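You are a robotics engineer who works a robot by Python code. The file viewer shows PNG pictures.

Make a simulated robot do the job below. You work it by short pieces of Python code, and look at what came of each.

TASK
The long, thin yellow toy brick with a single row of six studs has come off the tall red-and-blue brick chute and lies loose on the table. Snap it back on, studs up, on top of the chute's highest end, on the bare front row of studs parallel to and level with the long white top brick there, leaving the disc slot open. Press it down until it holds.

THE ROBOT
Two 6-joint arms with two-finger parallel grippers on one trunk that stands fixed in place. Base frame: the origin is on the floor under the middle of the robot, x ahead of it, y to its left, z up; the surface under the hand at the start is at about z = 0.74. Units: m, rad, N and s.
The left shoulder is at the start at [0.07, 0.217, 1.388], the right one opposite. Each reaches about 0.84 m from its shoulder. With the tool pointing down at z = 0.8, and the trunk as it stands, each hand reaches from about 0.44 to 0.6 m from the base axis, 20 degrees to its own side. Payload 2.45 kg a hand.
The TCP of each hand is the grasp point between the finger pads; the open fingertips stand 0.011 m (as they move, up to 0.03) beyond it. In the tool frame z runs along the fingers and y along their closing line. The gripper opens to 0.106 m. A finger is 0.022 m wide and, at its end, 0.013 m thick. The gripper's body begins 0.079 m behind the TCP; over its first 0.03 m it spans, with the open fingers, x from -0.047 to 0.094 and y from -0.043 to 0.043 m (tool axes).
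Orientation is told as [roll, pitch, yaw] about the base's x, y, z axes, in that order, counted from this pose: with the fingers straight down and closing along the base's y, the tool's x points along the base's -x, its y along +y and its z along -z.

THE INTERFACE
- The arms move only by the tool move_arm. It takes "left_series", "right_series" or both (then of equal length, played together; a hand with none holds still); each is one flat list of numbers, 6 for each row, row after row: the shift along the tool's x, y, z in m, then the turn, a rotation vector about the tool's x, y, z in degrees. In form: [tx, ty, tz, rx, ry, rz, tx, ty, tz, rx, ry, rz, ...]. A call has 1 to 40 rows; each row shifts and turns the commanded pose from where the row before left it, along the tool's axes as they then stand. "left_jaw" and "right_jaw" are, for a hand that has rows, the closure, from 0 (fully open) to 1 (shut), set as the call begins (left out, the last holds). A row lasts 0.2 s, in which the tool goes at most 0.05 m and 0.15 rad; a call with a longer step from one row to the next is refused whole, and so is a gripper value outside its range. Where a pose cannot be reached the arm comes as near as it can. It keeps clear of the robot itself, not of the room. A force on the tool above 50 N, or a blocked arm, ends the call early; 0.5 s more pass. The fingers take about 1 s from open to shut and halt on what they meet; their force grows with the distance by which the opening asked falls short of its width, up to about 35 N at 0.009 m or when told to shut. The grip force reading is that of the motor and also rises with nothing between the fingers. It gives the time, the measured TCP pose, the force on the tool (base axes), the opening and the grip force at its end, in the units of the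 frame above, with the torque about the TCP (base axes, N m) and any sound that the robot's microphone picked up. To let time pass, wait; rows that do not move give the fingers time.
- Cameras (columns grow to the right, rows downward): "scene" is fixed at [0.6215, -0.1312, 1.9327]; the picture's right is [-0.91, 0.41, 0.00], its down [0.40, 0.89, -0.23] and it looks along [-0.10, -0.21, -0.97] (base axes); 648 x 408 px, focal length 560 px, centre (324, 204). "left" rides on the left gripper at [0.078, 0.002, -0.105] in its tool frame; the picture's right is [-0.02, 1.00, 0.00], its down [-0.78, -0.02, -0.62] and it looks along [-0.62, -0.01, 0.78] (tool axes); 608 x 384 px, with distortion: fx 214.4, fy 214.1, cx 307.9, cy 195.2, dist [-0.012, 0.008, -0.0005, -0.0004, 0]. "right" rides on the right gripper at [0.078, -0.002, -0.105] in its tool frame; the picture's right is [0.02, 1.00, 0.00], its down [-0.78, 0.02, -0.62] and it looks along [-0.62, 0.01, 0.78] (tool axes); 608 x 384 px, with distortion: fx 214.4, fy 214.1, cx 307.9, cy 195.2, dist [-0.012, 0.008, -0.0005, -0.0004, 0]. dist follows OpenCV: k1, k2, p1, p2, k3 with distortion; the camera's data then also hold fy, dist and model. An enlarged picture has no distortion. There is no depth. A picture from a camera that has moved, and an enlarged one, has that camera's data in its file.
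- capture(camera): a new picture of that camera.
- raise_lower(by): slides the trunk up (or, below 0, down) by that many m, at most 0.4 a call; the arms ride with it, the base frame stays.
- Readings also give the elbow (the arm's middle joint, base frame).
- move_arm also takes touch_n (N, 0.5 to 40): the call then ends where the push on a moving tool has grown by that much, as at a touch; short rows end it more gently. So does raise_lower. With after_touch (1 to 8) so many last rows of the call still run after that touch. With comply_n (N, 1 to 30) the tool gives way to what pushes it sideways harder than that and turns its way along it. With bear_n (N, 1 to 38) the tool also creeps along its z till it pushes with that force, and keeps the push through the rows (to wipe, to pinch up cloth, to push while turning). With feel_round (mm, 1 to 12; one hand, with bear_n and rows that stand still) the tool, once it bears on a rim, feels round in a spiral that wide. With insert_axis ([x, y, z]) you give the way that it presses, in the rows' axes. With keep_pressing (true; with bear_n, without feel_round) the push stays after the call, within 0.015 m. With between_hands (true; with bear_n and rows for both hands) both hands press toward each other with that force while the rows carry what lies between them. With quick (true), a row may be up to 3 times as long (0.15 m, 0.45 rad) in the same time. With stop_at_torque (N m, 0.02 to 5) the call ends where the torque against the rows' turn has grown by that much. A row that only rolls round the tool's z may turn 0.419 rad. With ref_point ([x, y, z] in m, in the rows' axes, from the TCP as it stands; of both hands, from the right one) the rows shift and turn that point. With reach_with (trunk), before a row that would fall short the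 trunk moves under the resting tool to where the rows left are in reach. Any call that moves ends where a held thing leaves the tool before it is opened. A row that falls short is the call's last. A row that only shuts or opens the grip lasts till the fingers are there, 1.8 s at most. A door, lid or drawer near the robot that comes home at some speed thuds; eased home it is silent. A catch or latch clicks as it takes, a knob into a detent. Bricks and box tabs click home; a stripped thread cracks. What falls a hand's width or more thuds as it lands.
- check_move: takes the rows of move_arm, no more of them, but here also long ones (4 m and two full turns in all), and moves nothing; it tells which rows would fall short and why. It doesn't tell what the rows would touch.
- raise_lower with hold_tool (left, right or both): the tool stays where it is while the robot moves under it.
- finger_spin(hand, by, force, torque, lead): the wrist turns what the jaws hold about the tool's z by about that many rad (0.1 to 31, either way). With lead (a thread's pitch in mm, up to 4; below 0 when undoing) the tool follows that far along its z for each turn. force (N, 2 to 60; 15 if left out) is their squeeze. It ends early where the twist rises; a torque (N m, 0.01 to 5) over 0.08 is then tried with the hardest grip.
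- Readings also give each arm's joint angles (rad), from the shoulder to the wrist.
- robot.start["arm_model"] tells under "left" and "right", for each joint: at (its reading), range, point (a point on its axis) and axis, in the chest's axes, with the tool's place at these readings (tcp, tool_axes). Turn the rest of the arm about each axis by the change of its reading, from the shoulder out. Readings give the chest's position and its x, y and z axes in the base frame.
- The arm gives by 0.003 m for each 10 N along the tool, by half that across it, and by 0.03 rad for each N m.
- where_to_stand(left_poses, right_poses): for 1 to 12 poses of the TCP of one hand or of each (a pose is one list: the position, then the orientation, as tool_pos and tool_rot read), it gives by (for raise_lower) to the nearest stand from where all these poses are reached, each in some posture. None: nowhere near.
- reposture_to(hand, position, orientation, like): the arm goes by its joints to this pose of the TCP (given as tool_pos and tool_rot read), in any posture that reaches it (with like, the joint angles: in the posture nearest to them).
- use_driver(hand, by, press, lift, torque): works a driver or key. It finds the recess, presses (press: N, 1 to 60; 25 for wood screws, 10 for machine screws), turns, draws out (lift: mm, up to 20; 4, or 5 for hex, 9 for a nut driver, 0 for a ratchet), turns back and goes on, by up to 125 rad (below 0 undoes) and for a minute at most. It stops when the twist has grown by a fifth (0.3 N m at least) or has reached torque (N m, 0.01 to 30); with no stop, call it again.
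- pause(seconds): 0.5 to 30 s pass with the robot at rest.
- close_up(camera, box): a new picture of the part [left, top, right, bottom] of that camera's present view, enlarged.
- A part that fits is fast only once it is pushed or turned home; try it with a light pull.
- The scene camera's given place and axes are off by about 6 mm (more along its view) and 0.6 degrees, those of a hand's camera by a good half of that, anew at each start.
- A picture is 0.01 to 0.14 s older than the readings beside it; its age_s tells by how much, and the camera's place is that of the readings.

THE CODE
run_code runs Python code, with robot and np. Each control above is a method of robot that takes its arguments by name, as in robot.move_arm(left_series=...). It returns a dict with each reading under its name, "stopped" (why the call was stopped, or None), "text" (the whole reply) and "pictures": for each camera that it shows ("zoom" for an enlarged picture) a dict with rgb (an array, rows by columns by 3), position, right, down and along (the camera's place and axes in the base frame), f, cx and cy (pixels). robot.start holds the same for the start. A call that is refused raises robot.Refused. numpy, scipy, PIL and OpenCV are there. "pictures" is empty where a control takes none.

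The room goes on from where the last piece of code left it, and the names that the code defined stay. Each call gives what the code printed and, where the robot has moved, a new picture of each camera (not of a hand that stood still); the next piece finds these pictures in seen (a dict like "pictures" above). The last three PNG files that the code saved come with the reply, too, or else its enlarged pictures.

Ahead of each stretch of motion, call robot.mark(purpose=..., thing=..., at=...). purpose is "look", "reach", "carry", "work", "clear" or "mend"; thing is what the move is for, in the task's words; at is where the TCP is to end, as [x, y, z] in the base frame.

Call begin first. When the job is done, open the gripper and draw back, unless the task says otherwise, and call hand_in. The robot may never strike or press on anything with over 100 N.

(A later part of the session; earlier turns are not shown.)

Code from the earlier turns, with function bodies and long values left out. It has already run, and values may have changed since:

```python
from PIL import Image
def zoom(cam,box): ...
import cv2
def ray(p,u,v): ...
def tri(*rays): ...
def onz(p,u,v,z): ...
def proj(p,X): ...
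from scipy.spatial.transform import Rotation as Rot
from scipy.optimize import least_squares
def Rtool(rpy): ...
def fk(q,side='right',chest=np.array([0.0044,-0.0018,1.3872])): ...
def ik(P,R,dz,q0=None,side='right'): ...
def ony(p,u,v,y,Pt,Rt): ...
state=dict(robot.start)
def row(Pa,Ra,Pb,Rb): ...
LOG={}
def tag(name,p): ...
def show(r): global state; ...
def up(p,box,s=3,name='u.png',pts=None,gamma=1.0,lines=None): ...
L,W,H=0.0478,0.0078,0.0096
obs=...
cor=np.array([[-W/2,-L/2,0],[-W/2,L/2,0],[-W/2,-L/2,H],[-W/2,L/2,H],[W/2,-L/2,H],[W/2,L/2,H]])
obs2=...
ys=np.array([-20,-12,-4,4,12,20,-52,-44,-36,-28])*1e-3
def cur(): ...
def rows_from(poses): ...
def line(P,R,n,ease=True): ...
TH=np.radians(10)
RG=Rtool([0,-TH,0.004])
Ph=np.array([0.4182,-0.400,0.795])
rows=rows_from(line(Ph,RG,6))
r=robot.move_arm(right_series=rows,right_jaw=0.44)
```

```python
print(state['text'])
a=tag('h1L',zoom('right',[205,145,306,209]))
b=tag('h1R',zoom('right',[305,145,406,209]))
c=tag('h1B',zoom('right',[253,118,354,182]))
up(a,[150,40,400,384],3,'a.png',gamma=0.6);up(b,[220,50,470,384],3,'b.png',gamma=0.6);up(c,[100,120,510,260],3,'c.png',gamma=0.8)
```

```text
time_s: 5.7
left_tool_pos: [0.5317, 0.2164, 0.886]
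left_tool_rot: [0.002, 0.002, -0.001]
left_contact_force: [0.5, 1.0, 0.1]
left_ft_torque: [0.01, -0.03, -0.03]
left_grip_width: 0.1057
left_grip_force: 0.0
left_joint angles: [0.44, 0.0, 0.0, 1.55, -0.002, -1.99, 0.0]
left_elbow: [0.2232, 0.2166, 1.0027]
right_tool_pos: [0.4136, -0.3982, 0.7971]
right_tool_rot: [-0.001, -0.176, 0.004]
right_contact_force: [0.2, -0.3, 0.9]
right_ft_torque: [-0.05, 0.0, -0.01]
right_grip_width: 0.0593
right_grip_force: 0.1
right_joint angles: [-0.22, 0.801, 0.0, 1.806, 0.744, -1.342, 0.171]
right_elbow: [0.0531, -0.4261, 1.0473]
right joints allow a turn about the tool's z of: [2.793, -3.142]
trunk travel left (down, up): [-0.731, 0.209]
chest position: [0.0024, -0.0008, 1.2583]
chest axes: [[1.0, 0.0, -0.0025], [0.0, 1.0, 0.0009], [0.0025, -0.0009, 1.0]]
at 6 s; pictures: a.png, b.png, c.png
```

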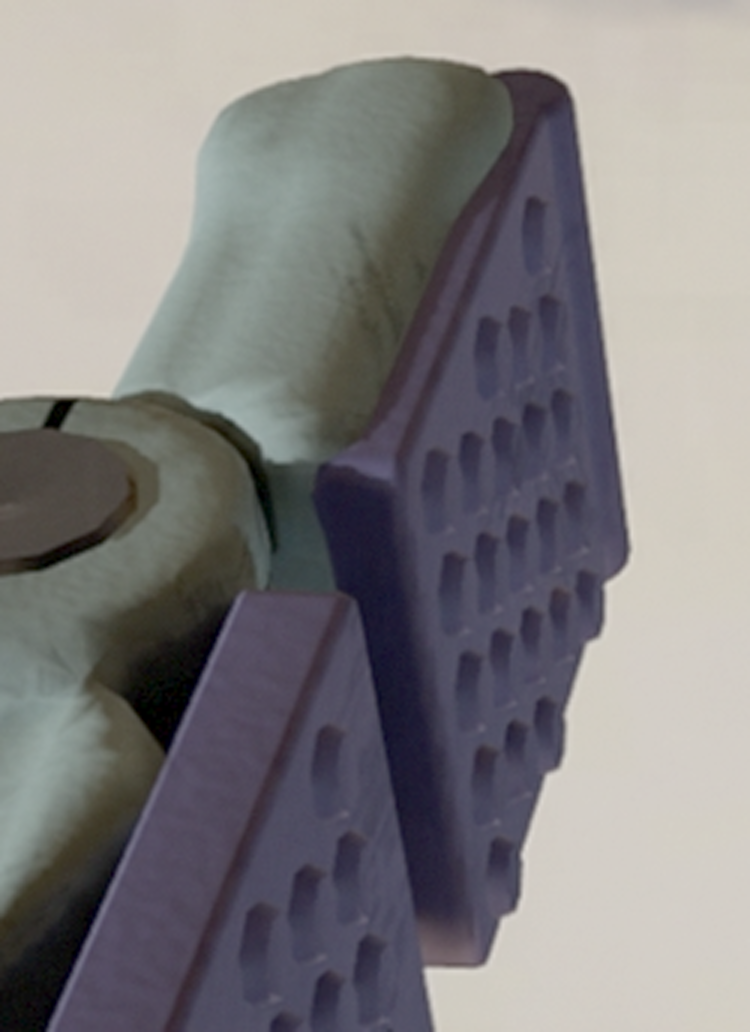

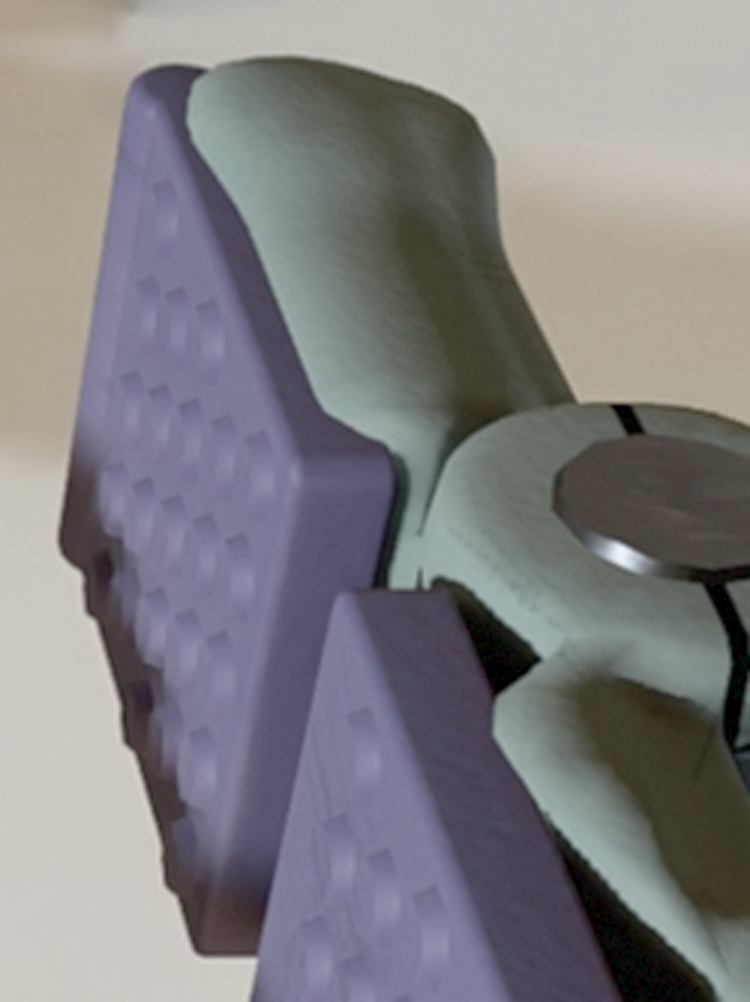

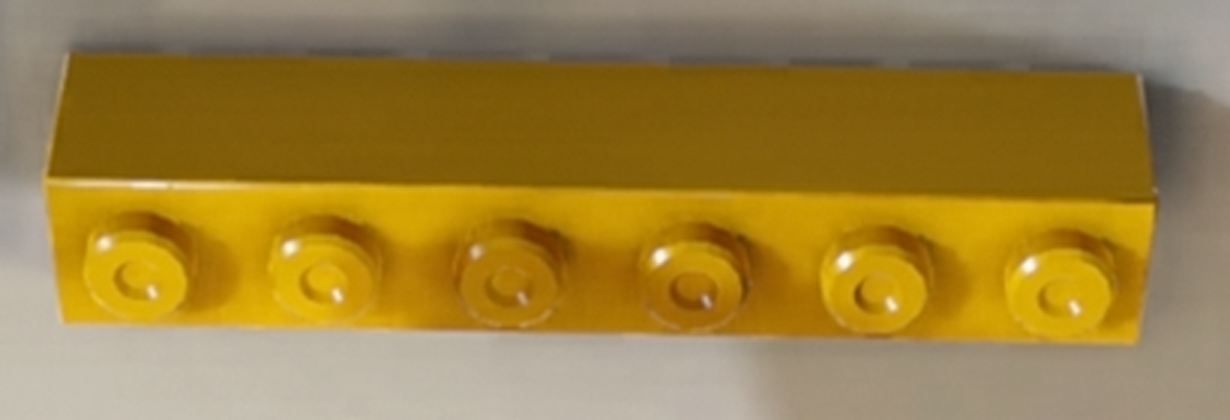

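```python
def un(q,box,s=3): return ((q[0]+.5)/s-.5+box[0],(q[1]+.5)/s-.5+box[1])
def pair(pa,qa,pb,qb,w):
    oa,da=ray(pa,*qa);ob,db=ray(pb,*qb);R=pa['R'];P=pa['P']
    oa=R.T@(oa-P);da=R.T@da;db=R.T@db
    t,res,_,_=np.linalg.lstsq(np.c_[-da,db],np.array([0,w,0]),rcond=None)
    A=oa+t[0]*da;B=oa+t[1]*db
    return (A+B)/2,B-A
for qa,qb in zip([(572,90),(630,565),(400,465),(487,963)],[(128,85),(57,550),(297,462),(197,953)]):
    print(pair(a,un(qa,[150,40]),b,un(qb,[220,50]),0.0593))
for qa,qb in zip([(357,53),(386,163),(283,163),(325,272)],[(220,63),(188,172),(292,170),(247,281)]):
    print(pair(LOG['f1'],qa,LOG['f2'],qb,0.1063))
obs['h1B']=[un(q,[100,120]) for q in [(67,52),(1141,73),(46,179),(1157,199),(62,322),(1137,345)]]
for n,o in obs.items():
    f=lambda x:np.concatenate([proj(LOG[n],x[:3]+Rot.from_euler('z',x[3]).apply(c))-q for c,q in zip(cor,o)])
    s=least_squares(f,[0.423,-0.405,0.74,0]);print(n,s.x,np.abs(s.fun).max(), LOG[n]['R'].T@(s.x[:3]-LOG[n]['P']))
```

```text
(array([ 0.0061, -0.003 ,  0.0275]), array([0.0001, 0.0593, 0.0001]))
(array([-0.0154, -0.003 ,  0.0271]), array([0.0003, 0.0593, 0.0002]))
(array([ 0.0096, -0.0028, -0.0031]), array([0.0002, 0.0593, 0.0001]))
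(array([-0.0111, -0.0028, -0.0029]), array([0.0002, 0.0593, 0.0002]))
(array([ 0.0074, -0.0028,  0.0103]), array([0.0003, 0.1063, 0.0002]))
(array([-0.0142, -0.0028,  0.0098]), array([0.0001, 0.1063, 0.0001]))
(array([ 0.0088, -0.0026, -0.0185]), array([0.0006, 0.1063, 0.0005]))
(array([-0.0116, -0.0026, -0.0183]), array([0.0001, 0.1063, 0.0001]))
zD [ 0.4247 -0.4048  0.7354  0.0048] 0.9304364432090324 [-0.0475  0.069   0.26  ]
y1 [ 0.4237 -0.4033  0.738   0.0035] 1.3000768616489609 [-0.0462  0.0694  0.1815]
y2 [ 0.4251 -0.4027  0.7369  0.0058] 0.7953198795668754 [-0.0467  0.0701  0.1297]
h1B [ 0.4243 -0.4032  0.7387  0.004 ] 0.9479694597249022 [-0.0003 -0.005   0.0594]
at 6 s; pictures: none, as the robot has not moved
```

```python
Pg=np.array([0.4155,-0.4003,0.7666])
robot.mark(purpose='reach',thing='yellow toy brick',at=Pg.tolist())
r=robot.move_arm(right_series=rows_from(line(Pg,RG,6)),touch_n=4);show(r);print(r['chest position'])
c=tag('g0',zoom('right',[243,125,364,201]))
```

```text
{'stopped': "stopped in row 6 (right hand): the force on the tool changed by as much as was asked; the commanded pose now lies on the row's line, as far along as the tool got", 'time_s': 7.9, 'right_tool_pos': [0.4167, -0.4013, 0.7698], 'right_tool_rot': [0.001, -0.176, 0.004], 'right_contact_force': [0.2, -0.3, 1.1], 'right_ft_torque': [0.06, 0.02, 0.03], 'right_grip_width': 0.0593, 'right_grip_force': 0.4, 'right_joint angles': [-0.192, 0.717, 0.0, 1.716, 0.686, -1.311, 0.096]}
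[0.0023, -0.0007, 1.2583]
at 8 s; pictures: scene, right, 050_zoom.png
```

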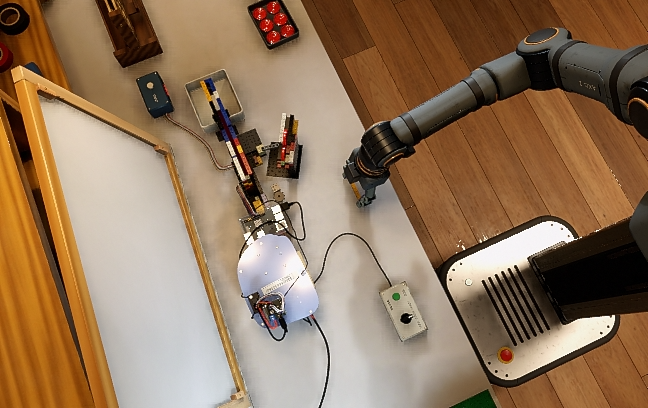

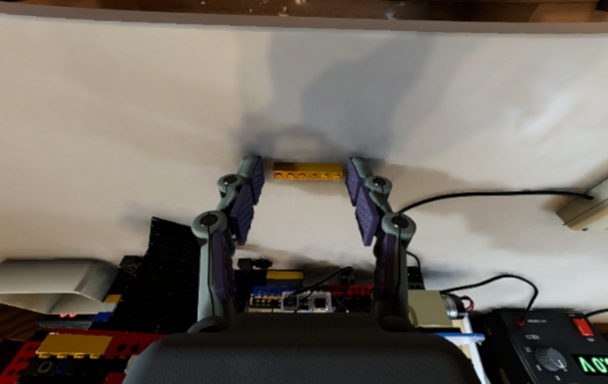

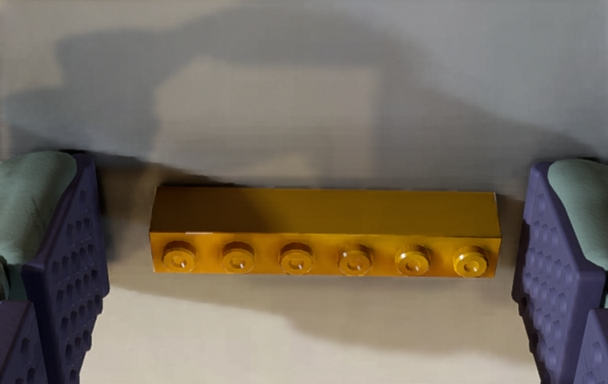

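```python
c=tag('g0B',zoom('right',[256,135,357,199]))
up(c,[60,140,560,300],3,'c.png',gamma=0.7)
d=tag('g0W',zoom('right',[222,120,386,224]))
up(d,[0,80,608,300],2,'d.png',gamma=0.6)
```

```text
at 8 s; pictures: c.png, d.png
```

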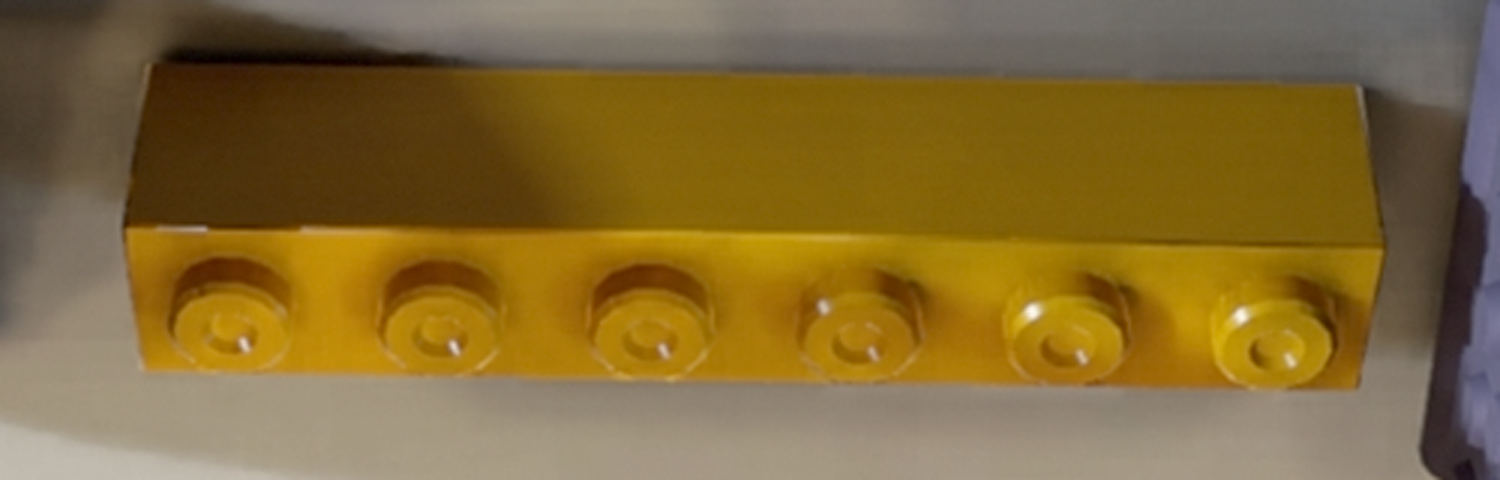

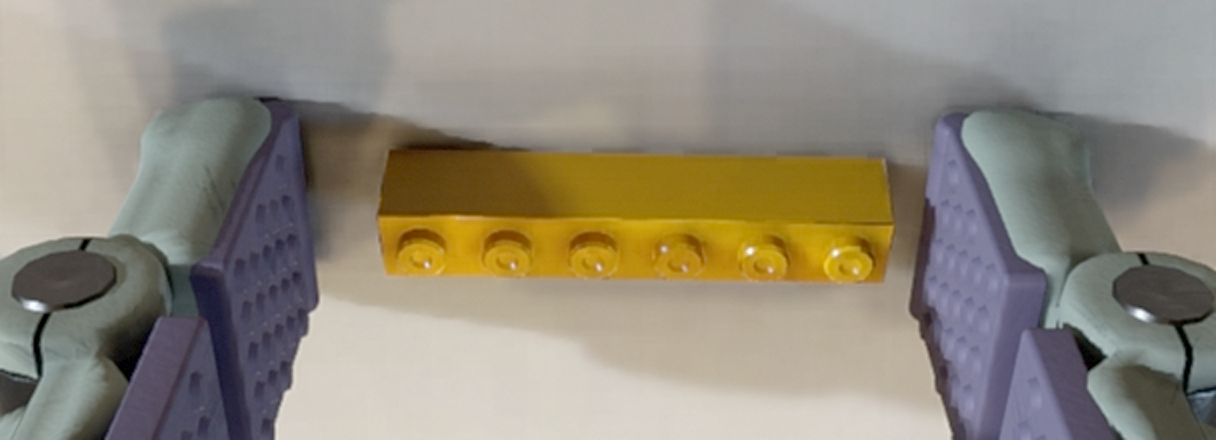

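```python
obs['g0B']=[un(q,[60,140]) for q in [(148,63),(1362,85),(122,225),(1385,247),(140,370),(1359,390)]]
for n in ['h1B','g0B']:
    o=obs[n]
    f=lambda x:np.concatenate([proj(LOG[n],x[:3]+Rot.from_euler('z',x[3]).apply(c))-q for c,q in zip(cor,o)])
    s=least_squares(f,[0.423,-0.405,0.74,0]);print(n,s.x,s.fun.round(1), LOG[n]['R'].T@(s.x[:3]-LOG[n]['P']))
    f=lambda x:np.concatenate([proj(LOG[n],x[:3]+Rot.from_euler('z',x[3]).apply(c*[x[4],1,x[5]]))-q for c,q in zip(cor,o)])
    s=least_squares(f,[0.423,-0.405,0.74,0,1,1]);print(n,s.x,s.fun.round(1))
st=[un(q,[60,140]) for q in [(230,331),(440,335),(650,339),(859,342),(1068,346),(1277,350)]]
S=np.array([onz(LOG['g0B'],*q,s.x[2]+0.0113) for q in st]);print(S,np.diff(S[:,1])*1000)
P,R=cur()
for t in ([0.0061,-0.003,0.0275],[-0.0154,-0.003,0.0271]): print(P+R@np.array(t))
```

```text
h1B [ 0.4243 -0.4032  0.7387  0.004 ] [ 0.7 -0.9 -0.2 -0.8 -0.6  0.1 -0.2  0.7  0.3  0.8  0.   0.1] [-0.0003 -0.005   0.0594]
h1B [ 0.4242 -0.4032  0.739   0.004   0.9991  0.9682] [ 0.5 -0.   0.   0.1 -0.7 -0.4 -0.1  0.3  0.2  0.4  0.1 -0.4]
g0B [ 0.4242 -0.4019  0.7393  0.006 ] [ 0.3 -1.  -0.4 -1.1 -0.3 -0.1  0.3 -0.1  0.6  1.  -0.4  1.2] [-0.002  -0.0007  0.0313]
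g0B [ 0.4241 -0.4019  0.7395  0.006   0.973   0.9817] [ 0.   0.1 -0.2 -0.  -0.4  0.   0.3  0.   0.4 -0.2 -0.1  0.1]
[[ 0.424  -0.4218  0.7508]
 [ 0.424  -0.4138  0.7508]
 [ 0.424  -0.4058  0.7508]
 [ 0.4239 -0.3978  0.7508]
 [ 0.4239 -0.3899  0.7508]
 [ 0.4238 -0.3819  0.7508]] [7.9949 8.0064 7.9775 7.9893 8.0009]
[ 0.4155 -0.4043  0.7417]
[ 0.4366 -0.4042  0.7458]
at 8 s; pictures: none, as the robot has not moved
```

```python
def rel(d,n=2,still=0,rv=(0,0,0)):
    P,R=cur();t=R.T@np.array(d,float)/n;w=np.degrees(R.T@np.array(rv,float))/n
    return [float(x) for x in [*t,*w]*n+[0]*6*still]
P,R=cur();d=np.array([-0.0045,0.0023,0.0024])
robot.mark(purpose='reach',thing='yellow toy brick',at=(P+d).tolist())
r=robot.move_arm(right_series=rel(d,2));show(r)
c=tag('g1B',zoom('right',[256,135,357,199]))
up(c,[40,140,540,320],3,'c.png',gamma=0.7)
d=tag('g1W',zoom('right',[222,120,386,224]))
up(d,[0,80,608,300],2,'d.png',gamma=0.6)
```

```text
{'stopped': None, 'time_s': 8.6, 'right_tool_pos': [0.4126, -0.4008, 0.7713], 'right_tool_rot': [-0.001, -0.178, 0.004], 'right_contact_force': [-0.9, 0.4, -0.6], 'right_ft_torque': [0.02, -0.01, -0.01], 'right_grip_width': 0.0593, 'right_grip_force': 0.0, 'right_joint angles': [-0.213, 0.73, 0.0, 1.74, 0.689, -1.307, 0.113]}
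at 9 s; pictures: scene, right, c.png, d.png
```

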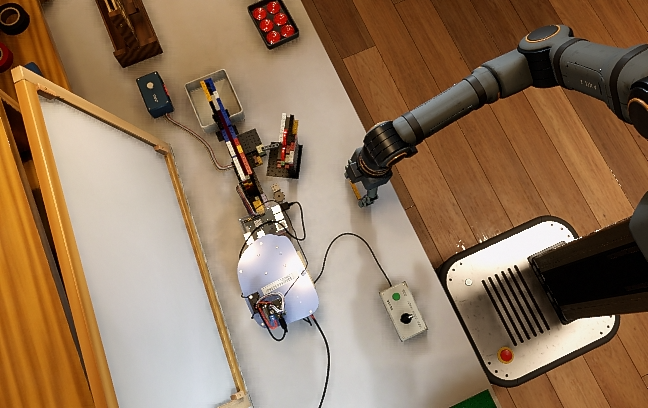

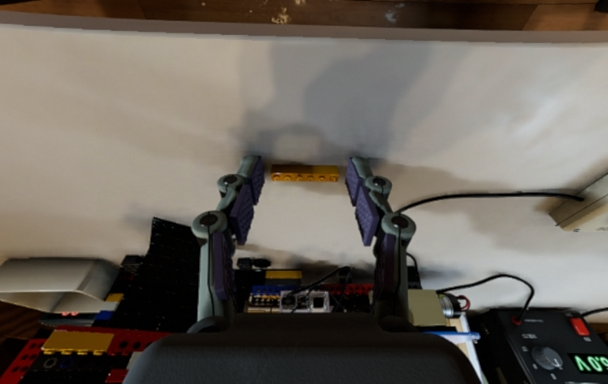

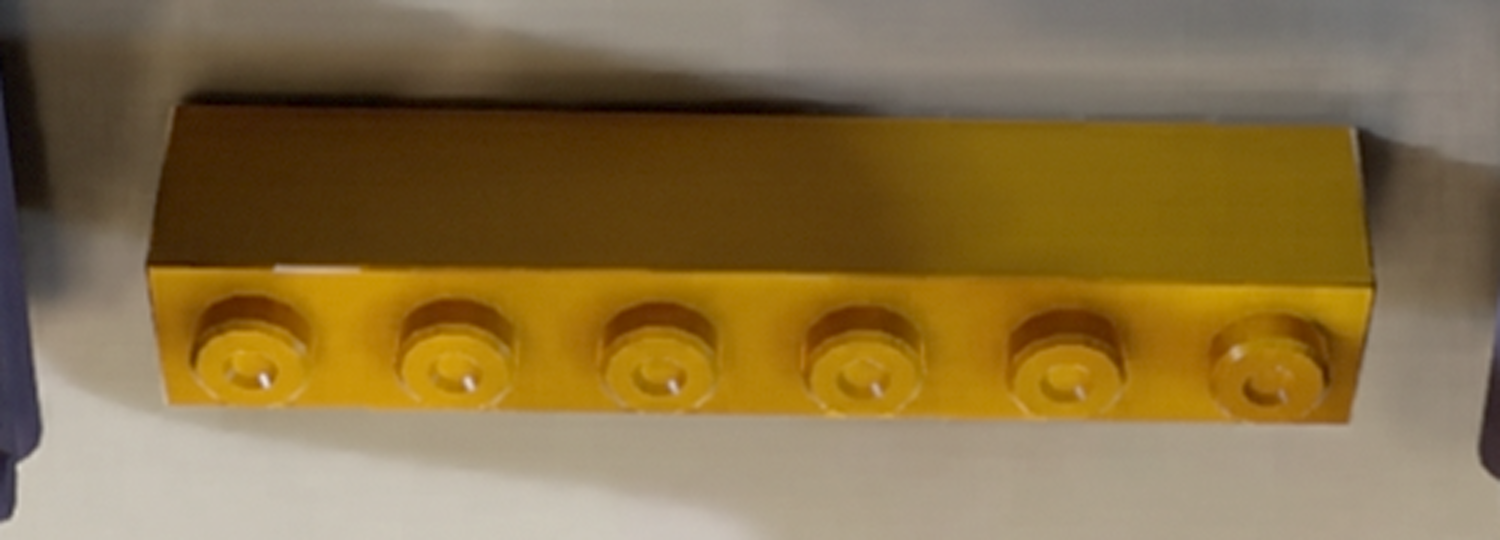

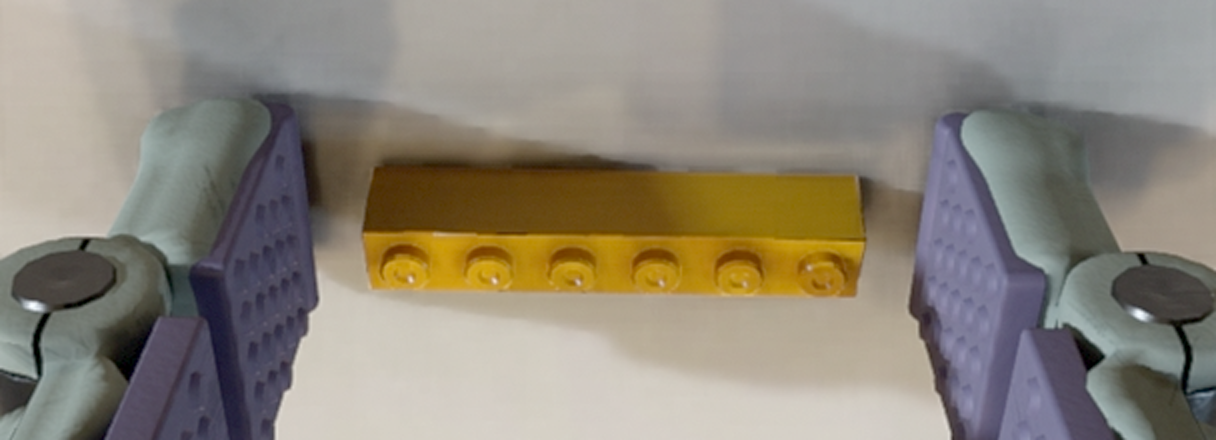

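```python
obs['g1B']=[un(q,[40,140]) for q in [(175,105),(1356,128),(146,265),(1376,287),(165,404),(1350,424)]]
for n in ['g0B','g1B']:
    o=obs[n]
    f=lambda x:np.concatenate([proj(LOG[n],x[:3]+Rot.from_euler('z',x[3]).apply(c))-q for c,q in zip(cor,o)])
    s=least_squares(f,[0.423,-0.405,0.74,0]);print(n,s.x,s.fun.round(1), LOG[n]['R'].T@(s.x[:3]-LOG[n]['P']), s.x[:3]-LOG[n]['P'])
r=robot.move_arm(right_series=[0.]*6,right_jaw=0.72);show(r)
c=tag('g2B',zoom('right',[254,135,355,199]))
up(c,[40,140,560,340],3,'c.png',gamma=0.7)
d=tag('g2W',zoom('right',[222,120,386,224]))
up(d,[0,80,608,384],2,'d.png',gamma=0.6)
```

```text
g0B [ 0.4242 -0.4019  0.7393  0.006 ] [ 0.3 -1.  -0.4 -1.1 -0.3 -0.1  0.3 -0.1  0.6  1.  -0.4  1.2] [-0.002  -0.0007  0.0313] [ 0.0075 -0.0006 -0.0305]
g1B [ 0.4237 -0.402   0.7405  0.0058] [-0.1 -0.9 -0.6 -1.1 -0.1 -0.3 -0.2 -0.1  0.8  1.   0.2  1.5] [-0.0054 -0.0012  0.0323] [ 0.0111 -0.0012 -0.0308]
{'stopped': None, 'time_s': 9.5, 'right_tool_pos': [0.4126, -0.401, 0.7711], 'right_tool_rot': [-0.001, -0.176, 0.004], 'right_contact_force': [-0.5, -0.3, 0.2], 'right_ft_torque': [-0.02, 0.0, 0.02], 'right_grip_width': 0.0479, 'right_grip_force': 34.3, 'right_joint angles': [-0.211, 0.73, 0.0, 1.738, 0.689, -1.307, 0.113]}
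at 10 s; pictures: scene, right, c.png, d.png
```

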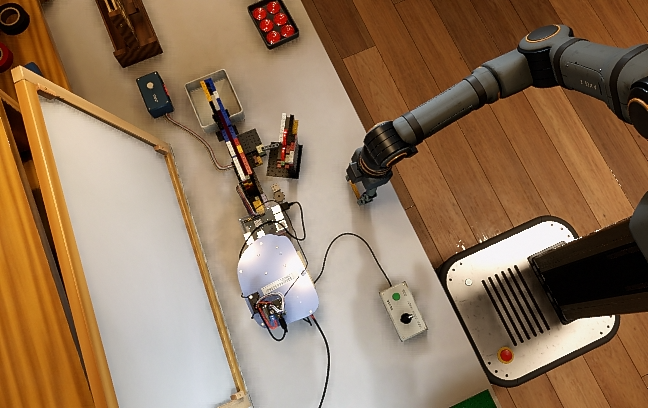

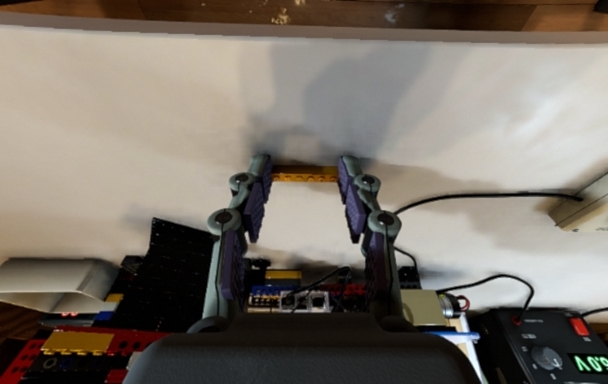

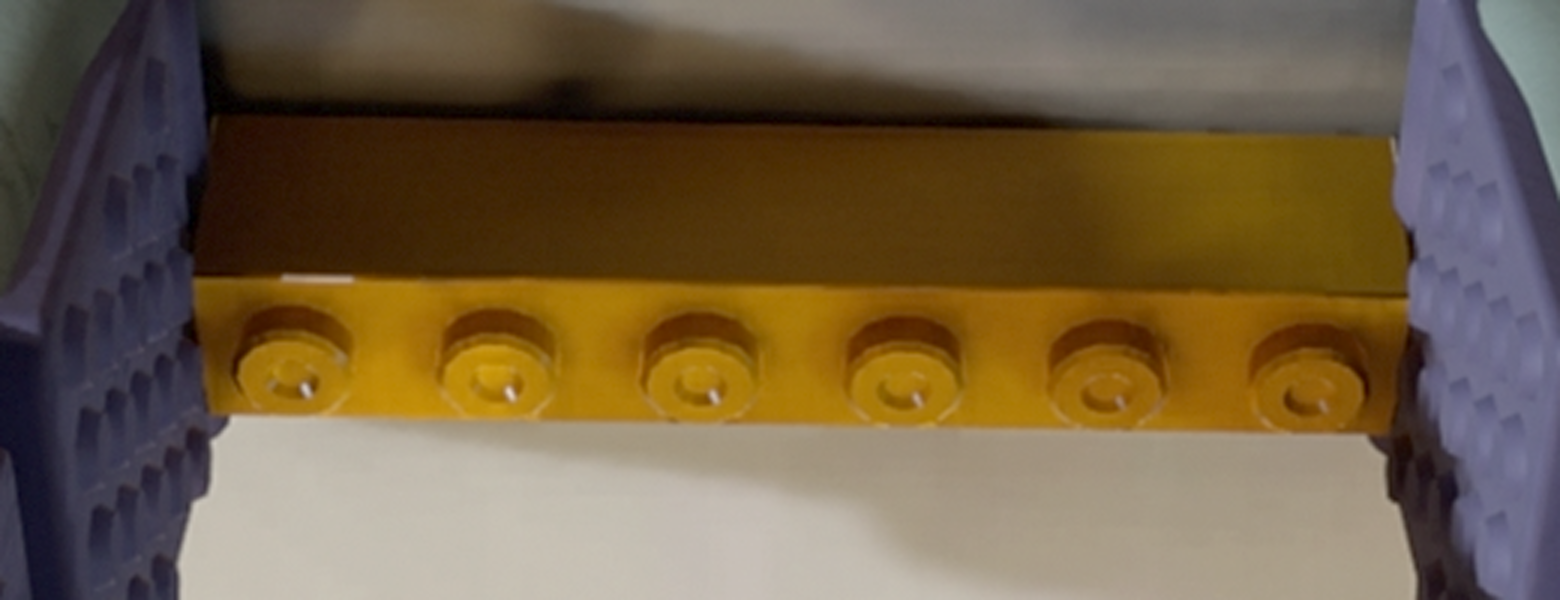

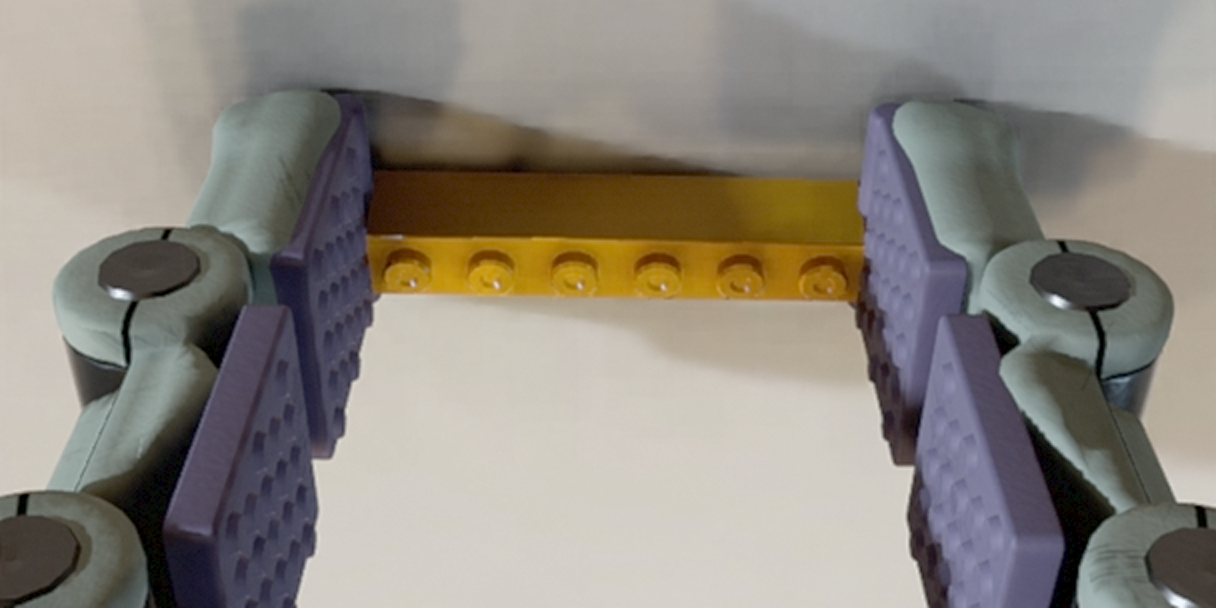

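```python
print('hopper white end',tri(ray(LOG['scene0'],284,114.5),ray(LOG['zF'],193,169)))
print('hopper green',tri(ray(LOG['zA'],556,197),ray(LOG['zF'],381,212)))
print('blue plate',tri(ray(LOG['scene0'],268,235),ray(LOG['full0'],354,245)))
P,R=cur()
Pv=np.array([0.609,-0.505,0.932]);RV=Rtool([0,-0.176,0.002])
B=np.array([P,P+[0,0,0.17],[0.47,-0.43,0.985],Pv])
tt=np.linspace(0,1,400)[:,None];C=(1-tt)**3*B[0]+3*(1-tt)**2*tt*B[1]+3*(1-tt)*tt**2*B[2]+tt**3*B[3]
al=np.r_[0,np.cumsum(np.linalg.norm(np.diff(C,axis=0),axis=1))]
n=18;ps=[];rv=Rot.from_matrix(RV@R.T).as_rotvec()
for i in range(1,n+1):
    s=i/n;s=0.15*s+0.85*(3*s*s-2*s**3)
    ps.append((np.array([np.interp(s*al[-1],al,C[:,k]) for k in range(3)]),Rot.from_rotvec(rv*s).as_matrix()@R))
print(np.array([p for p,_ in ps]))
rows=rows_from(ps);print(robot.check_move(right_series=rows+[0,0,0.03,0,0,0])['text'])
```

```text
hopper white end (array([ 0.5129, -0.5777,  0.8591]), [np.float64(0.004378946616509309), np.float64(0.004378946616509331)])
hopper green (array([ 0.5563, -0.4868,  0.8439]), [np.float64(0.0031089790866507066), np.float64(0.0031089790866507937)])
blue plate (array([ 0.6438, -0.3696,  0.8207]), [np.float64(0.006821349563210218), np.float64(0.0068213495632099795)])
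[[ 0.4126 -0.401   0.7767]
 [ 0.4128 -0.4011  0.7874]
 [ 0.4133 -0.4014  0.8023]
 [ 0.4146 -0.402   0.8209]
 [ 0.417  -0.4033  0.8425]
 [ 0.4214 -0.4055  0.8663]
 [ 0.4288 -0.4093  0.891 ]
 [ 0.4406 -0.4155  0.9148]
 [ 0.458  -0.4245  0.9346]
 [ 0.48   -0.4361  0.9473]
 [ 0.5037 -0.4486  0.9526]
 [ 0.5267 -0.4609  0.9528]
 [ 0.548  -0.4722  0.95  ]
 [ 0.5668 -0.4823  0.9457]
 [ 0.5827 -0.4909  0.9412]
 [ 0.5954 -0.4977  0.937 ]
 [ 0.6043 -0.5025  0.9338]
 [ 0.609  -0.505   0.932 ]]
every row is in reach
at 10 s; pictures: scene
```

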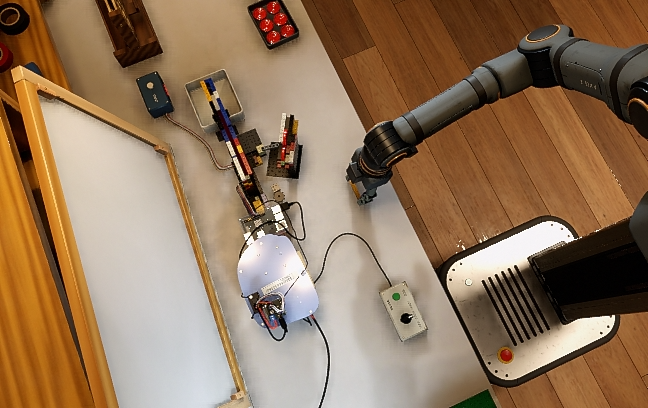

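```python
robot.mark(purpose='carry',thing='yellow toy brick',at=Pv.tolist())
r=robot.move_arm(right_series=rows);show(r);print(r['chest position'])
c=tag('v1',zoom('right',[244,112,365,188]))
up(c,[0,0,608,384],2,'c.png',gamma=0.7)
d=tag('v1s',zoom('scene',[190,130,298,198]))
up(d,[0,0,648,408],2,'d.png',gamma=0.7)
```

```text
{'stopped': None, 'time_s': 13.6, 'right_tool_pos': [0.6063, -0.5035, 0.9318], 'right_tool_rot': [-0.001, -0.176, 0.004], 'right_contact_force': [0.3, 0.2, 0.1], 'right_ft_torque': [0.02, -0.01, -0.01], 'right_grip_width': 0.0479, 'right_grip_force': 34.6, 'right_joint angles': [0.796, 0.585, 0.0, 0.918, 0.466, -1.616, -0.346]}
[0.0044, -0.0016, 1.2593]
at 14 s; pictures: scene, right, c.png, d.png
```

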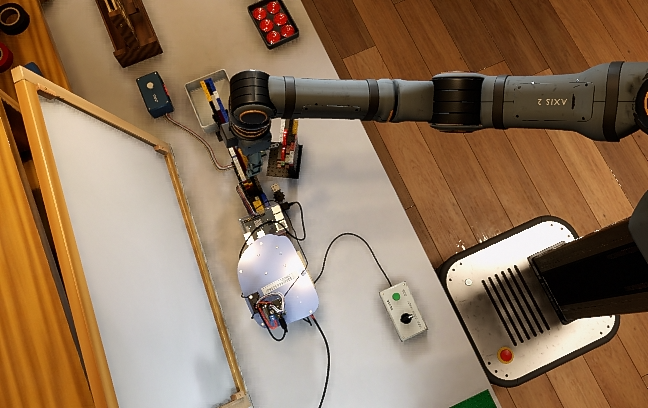

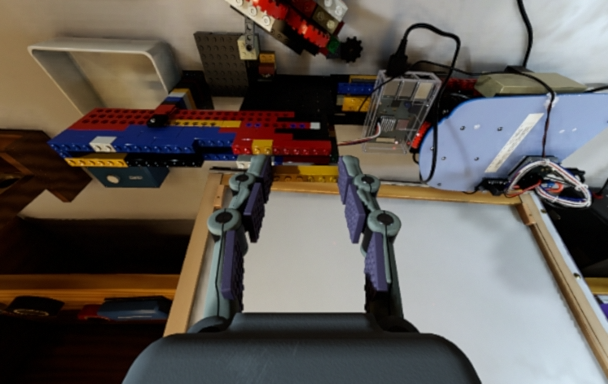

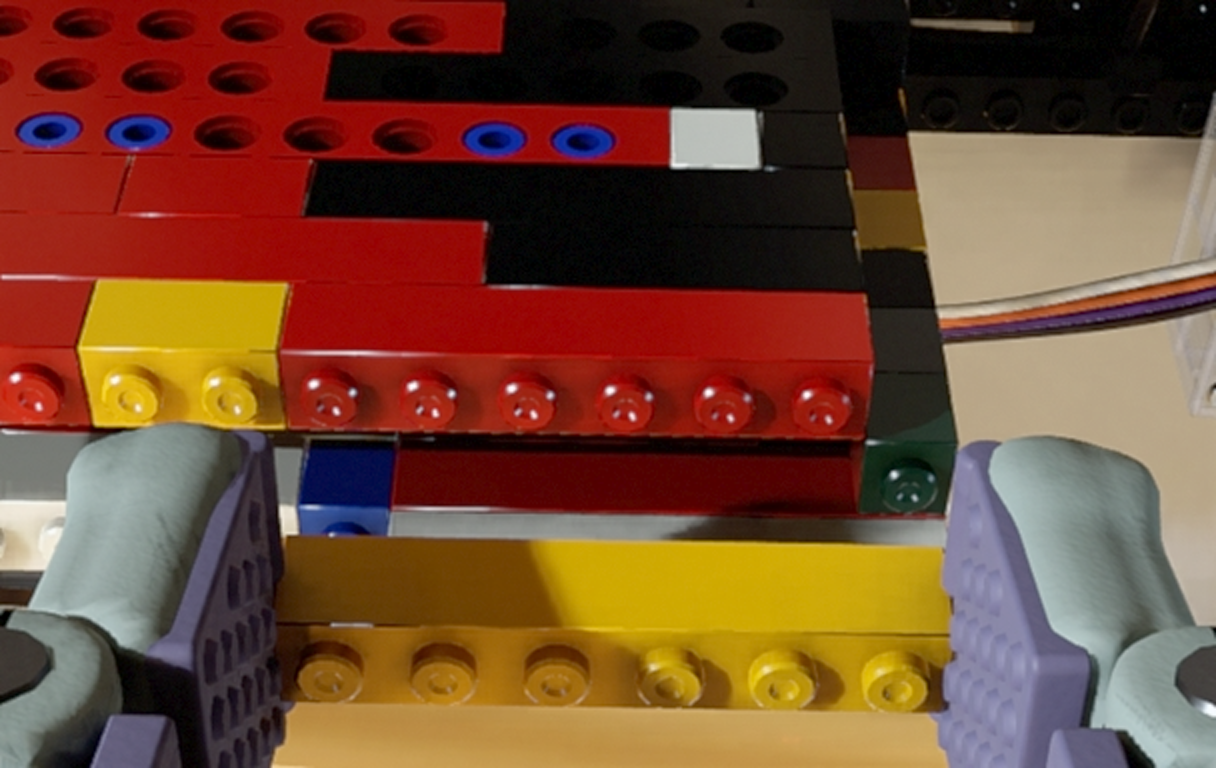

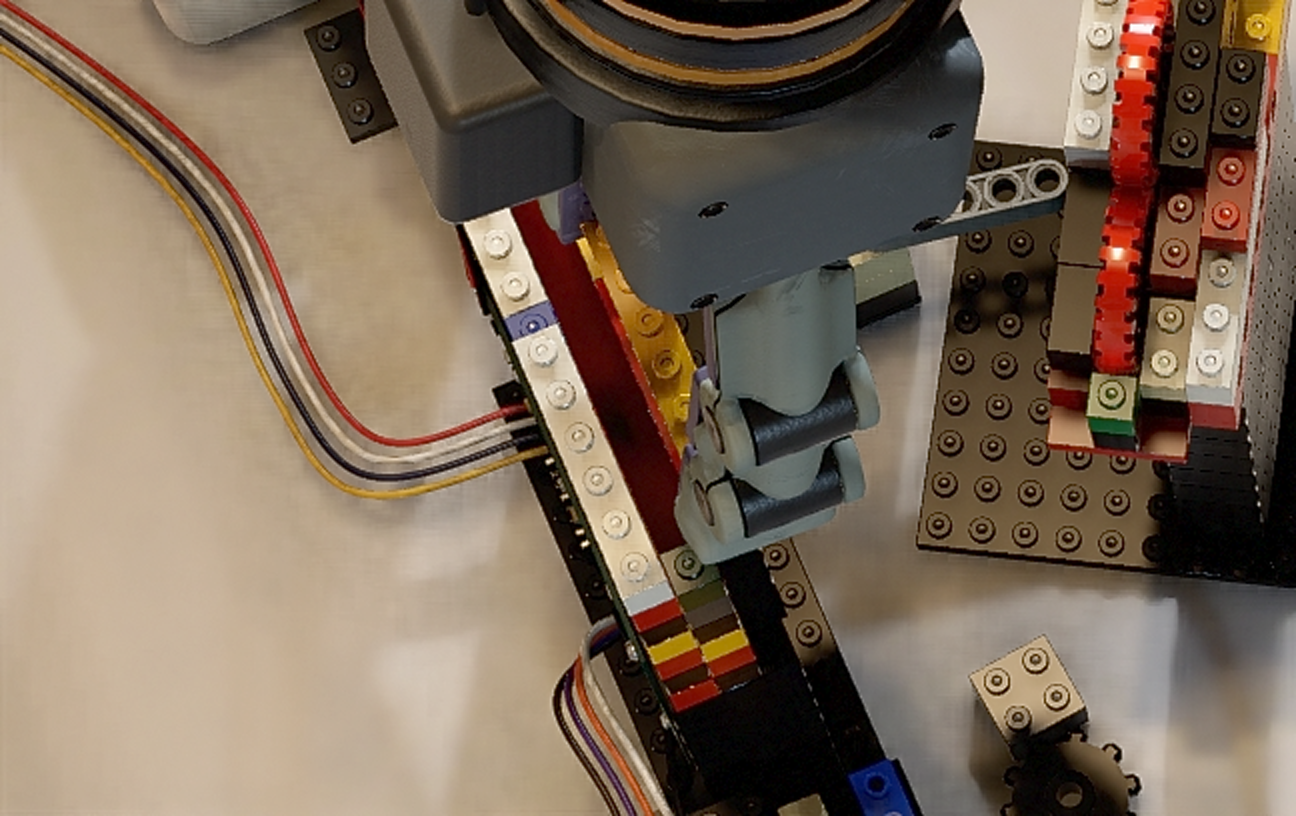

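```python
c=tag('v1B',zoom('right',[250,121,351,185]))
up(c,[0,100,560,270],3,'c.png',gamma=0.7)
up(c,[90,240,560,384],3,'d.png',gamma=0.9)
```

```text
at 14 s; pictures: c.png, d.png
```

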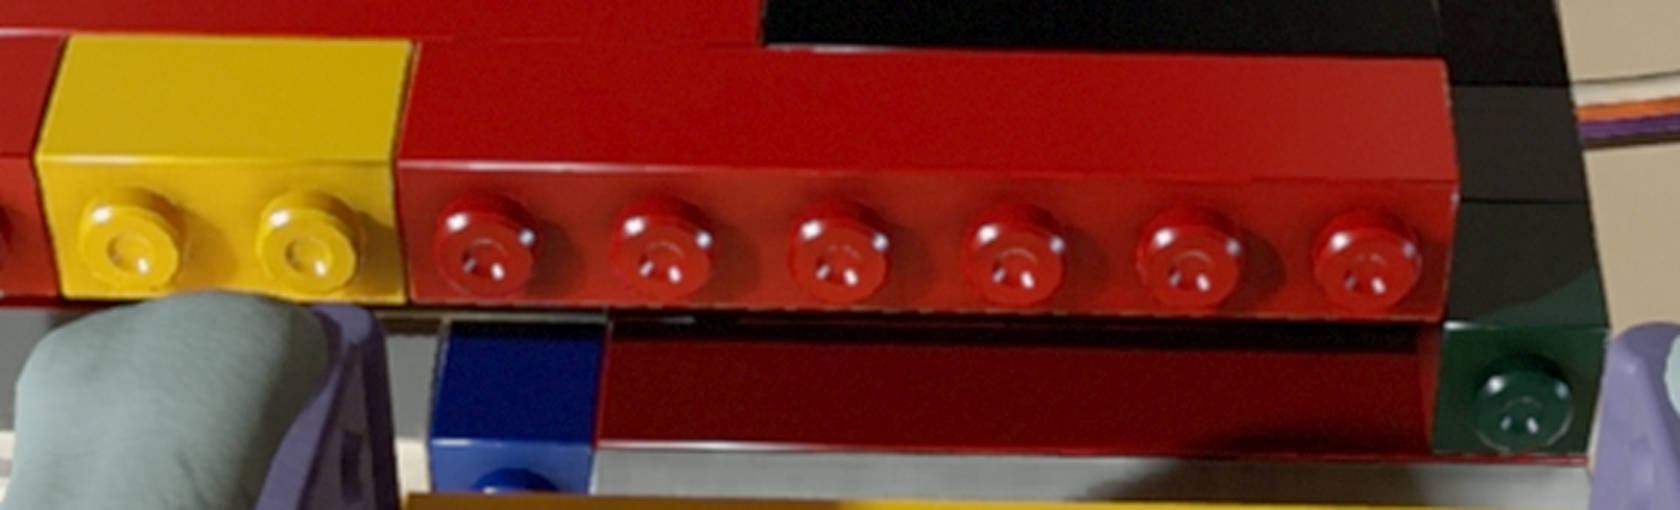

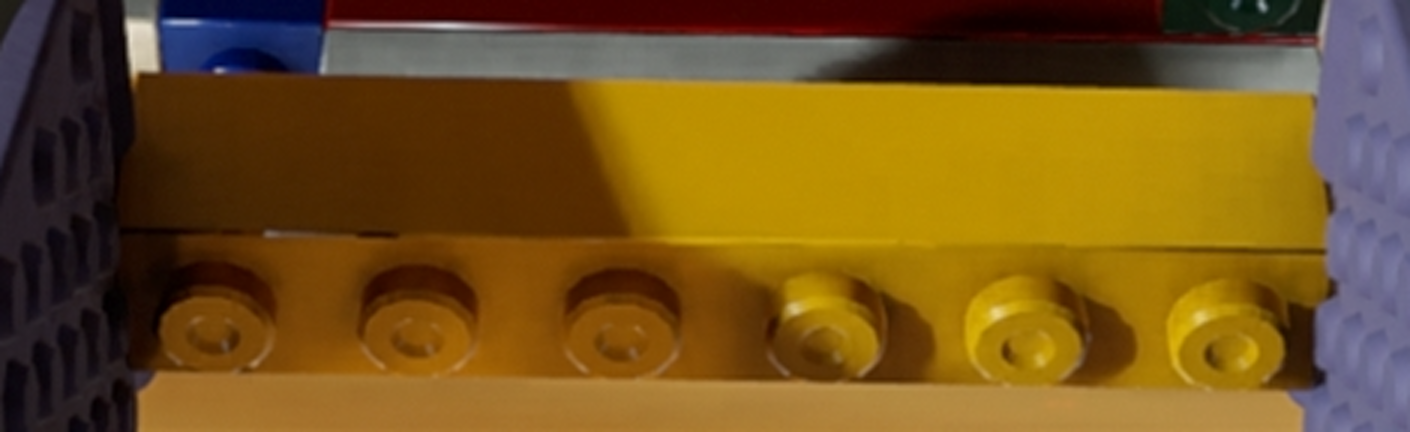

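```python
SH=0.0017
def fit(p,M,Q,x0,dof=4):
    M=np.array(M);Q=np.array(Q)
    def T(x):
        rv=[0,0,x[3]] if dof==4 else x[3:6]
        return x[:3]+Rot.from_rotvec(rv).apply(M)
    f=lambda x:(np.array([proj(p,X) for X in T(x)])-Q).ravel()
    s=least_squares(f,list(x0)+[0]*(dof-3),x_scale=1e-3)
    return s.x,np.sqrt((s.fun**2).mean()),s.fun
sy=np.array([-20,-12,-4,4,12,20])*1e-3
# red: origin at middle of top face
Mr=[[0,y,SH] for y in sy]+[[0,-.036,SH],[0,-.028,SH],[.008,.028,SH]]+[[-W/2,-.024,-H],[-W/2,L/2,-H],[-W/2,-.024,0],[-W/2,L/2,0],[W/2,-.024,0],[W/2,L/2,0],[-W/2,-.040,-H],[-W/2,-.040,0],[W/2,-.040,0],[.0041,.0319,0],[.0119,.0319,0]]
Qr=[(485,255),(661,258),(838,262),(1014,265),(1190,268),(1366,272),(129,249),(307,252),(1522,414),(416,41),(1444,60),(396,160),(1458,181),(408,303),(1441,321),(68,35),(35,153),(62,297),(1608,327),(1588,455)]
Qr=[un(q,[0,100]) for q in Qr]
My=[[0,y,H+SH] for y in sy]+[[-W/2,-L/2,0],[-W/2,L/2,0],[-W/2,-L/2,H],[W/2,L/2,H]]
Qy=[(212,333),(417,337),(621,340),(824,344),(1027,348),(1231,351),(138,72),(1314,95),(112,229),(1310,390)]
Qy=[un(q,[90,240]) for q in Qy]
p=LOG['v1B']
for dof in (4,6):
    xr,e,fr=fit(p,Mr,Qr,[.62,-.51,.875],dof);xy,e2,fy=fit(p,My,Qy,[.62,-.505,.9],dof)
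    print(xr,e,xy,e2,'diff',(xr-xy)*1000)
    print(fr.round(1),fy.round(1))
xr,e,fr=fit(p,Mr[:8],Qr[:8],[.62,-.51,.875]);xy,e2,fy=fit(p,My[:6],Qy[:6],[.62,-.505,.9]);print('studs only',xr,xy,(xr-xy)*1000)
```

```text
[ 0.6218 -0.5104  0.8778  0.0052] 0.6131121942660533 [ 0.6206 -0.5069  0.9016  0.0043] 0.6373517230236545 diff [  1.1879  -3.5293 -23.7324   0.8145]
[-0.2  0.6 -0.1  0.7 -0.3  0.4 -0.3  0.5 -0.3  0.6 -0.3  0.3  0.7  0.4
  0.3  0.5 -0.3 -0.  -0.1 -1.1 -0.2 -0.9 -1.6  0.4 -0.4  0.   0.5 -0.7
 -0.3 -0.4  1.  -1.3 -0.4  0.5  0.6 -0.8  1.1 -0.2  0.8  0.4] [ 1.   0.3  0.4  0.2  0.   0.4 -0.1  0.3 -0.3  0.1 -0.9  0.3  0.2 -1.2
  0.1 -1.6 -0.6  0.3  0.3  0.9]
[ 0.6219 -0.5104  0.8778 -0.0111 -0.0219 -0.0021] 0.4253420550248806 [ 0.6208 -0.5069  0.9017 -0.0044 -0.0275  0.0016] 0.4814376605664418 diff [  1.0875  -3.4434 -23.9439  -6.7024   5.6016  -3.691 ]
[ 0.1  0.3  0.4  0.4  0.3  0.1  0.3  0.1  0.2  0.1  0.  -0.2  0.5  0.2
  0.4  0.3 -0.5  0.1 -0.4 -0.3 -0.9 -0.1 -1.2 -0.1 -0.2 -0.6  0.3 -0.3
 -0.4 -0.3  0.4 -0.5 -0.4  0.1 -0.  -0.3  0.8 -0.2  0.2  1.1] [ 0.8  0.2  0.3 -0.   0.1  0.1  0.1 -0.1 -0.  -0.3 -0.6 -0.2 -0.  -0.1
 -0.4 -0.8 -0.7 -0.2  0.5  1.3]
studs only [ 0.6216 -0.5104  0.8781  0.005 ] [ 0.6201 -0.5069  0.9021  0.0043] [  1.4758  -3.4977 -24.0111   0.7427]
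at 14 s; pictures: none, as the robot has not moved
```

```python
P,R=cur();d=np.array([0.0012,-0.0035,-0.0188])
robot.mark(purpose='carry',thing='yellow toy brick',at=(P+d).tolist())
rows=rel([0.0012,-0.0035,-0.012],3)+rel([0,0,-0.0068],2)
r=robot.move_arm(right_series=rows,touch_n=4);show(r)
c=tag('v2B',zoom('right',[250,127,351,191]))
up(c,[60,110,570,350],3,'c.png',gamma=0.7)
d=tag('v2s',zoom('scene',[190,130,298,198]))
up(d,[220,80,460,330],4,'d.png',gamma=0.7)
```

```text
{'stopped': None, 'time_s': 16.0, 'right_tool_pos': [0.6083, -0.5061, 0.9135], 'right_tool_rot': [-0.001, -0.176, 0.004], 'right_contact_force': [-0.5, -0.7, 0.1], 'right_ft_torque': [0.04, 0.02, -0.03], 'right_grip_width': 0.0479, 'right_grip_force': 34.7, 'right_joint angles': [0.803, 0.574, 0.0, 0.852, 0.456, -1.56, -0.37]}
at 16 s; pictures: scene, right, c.png, d.png
```

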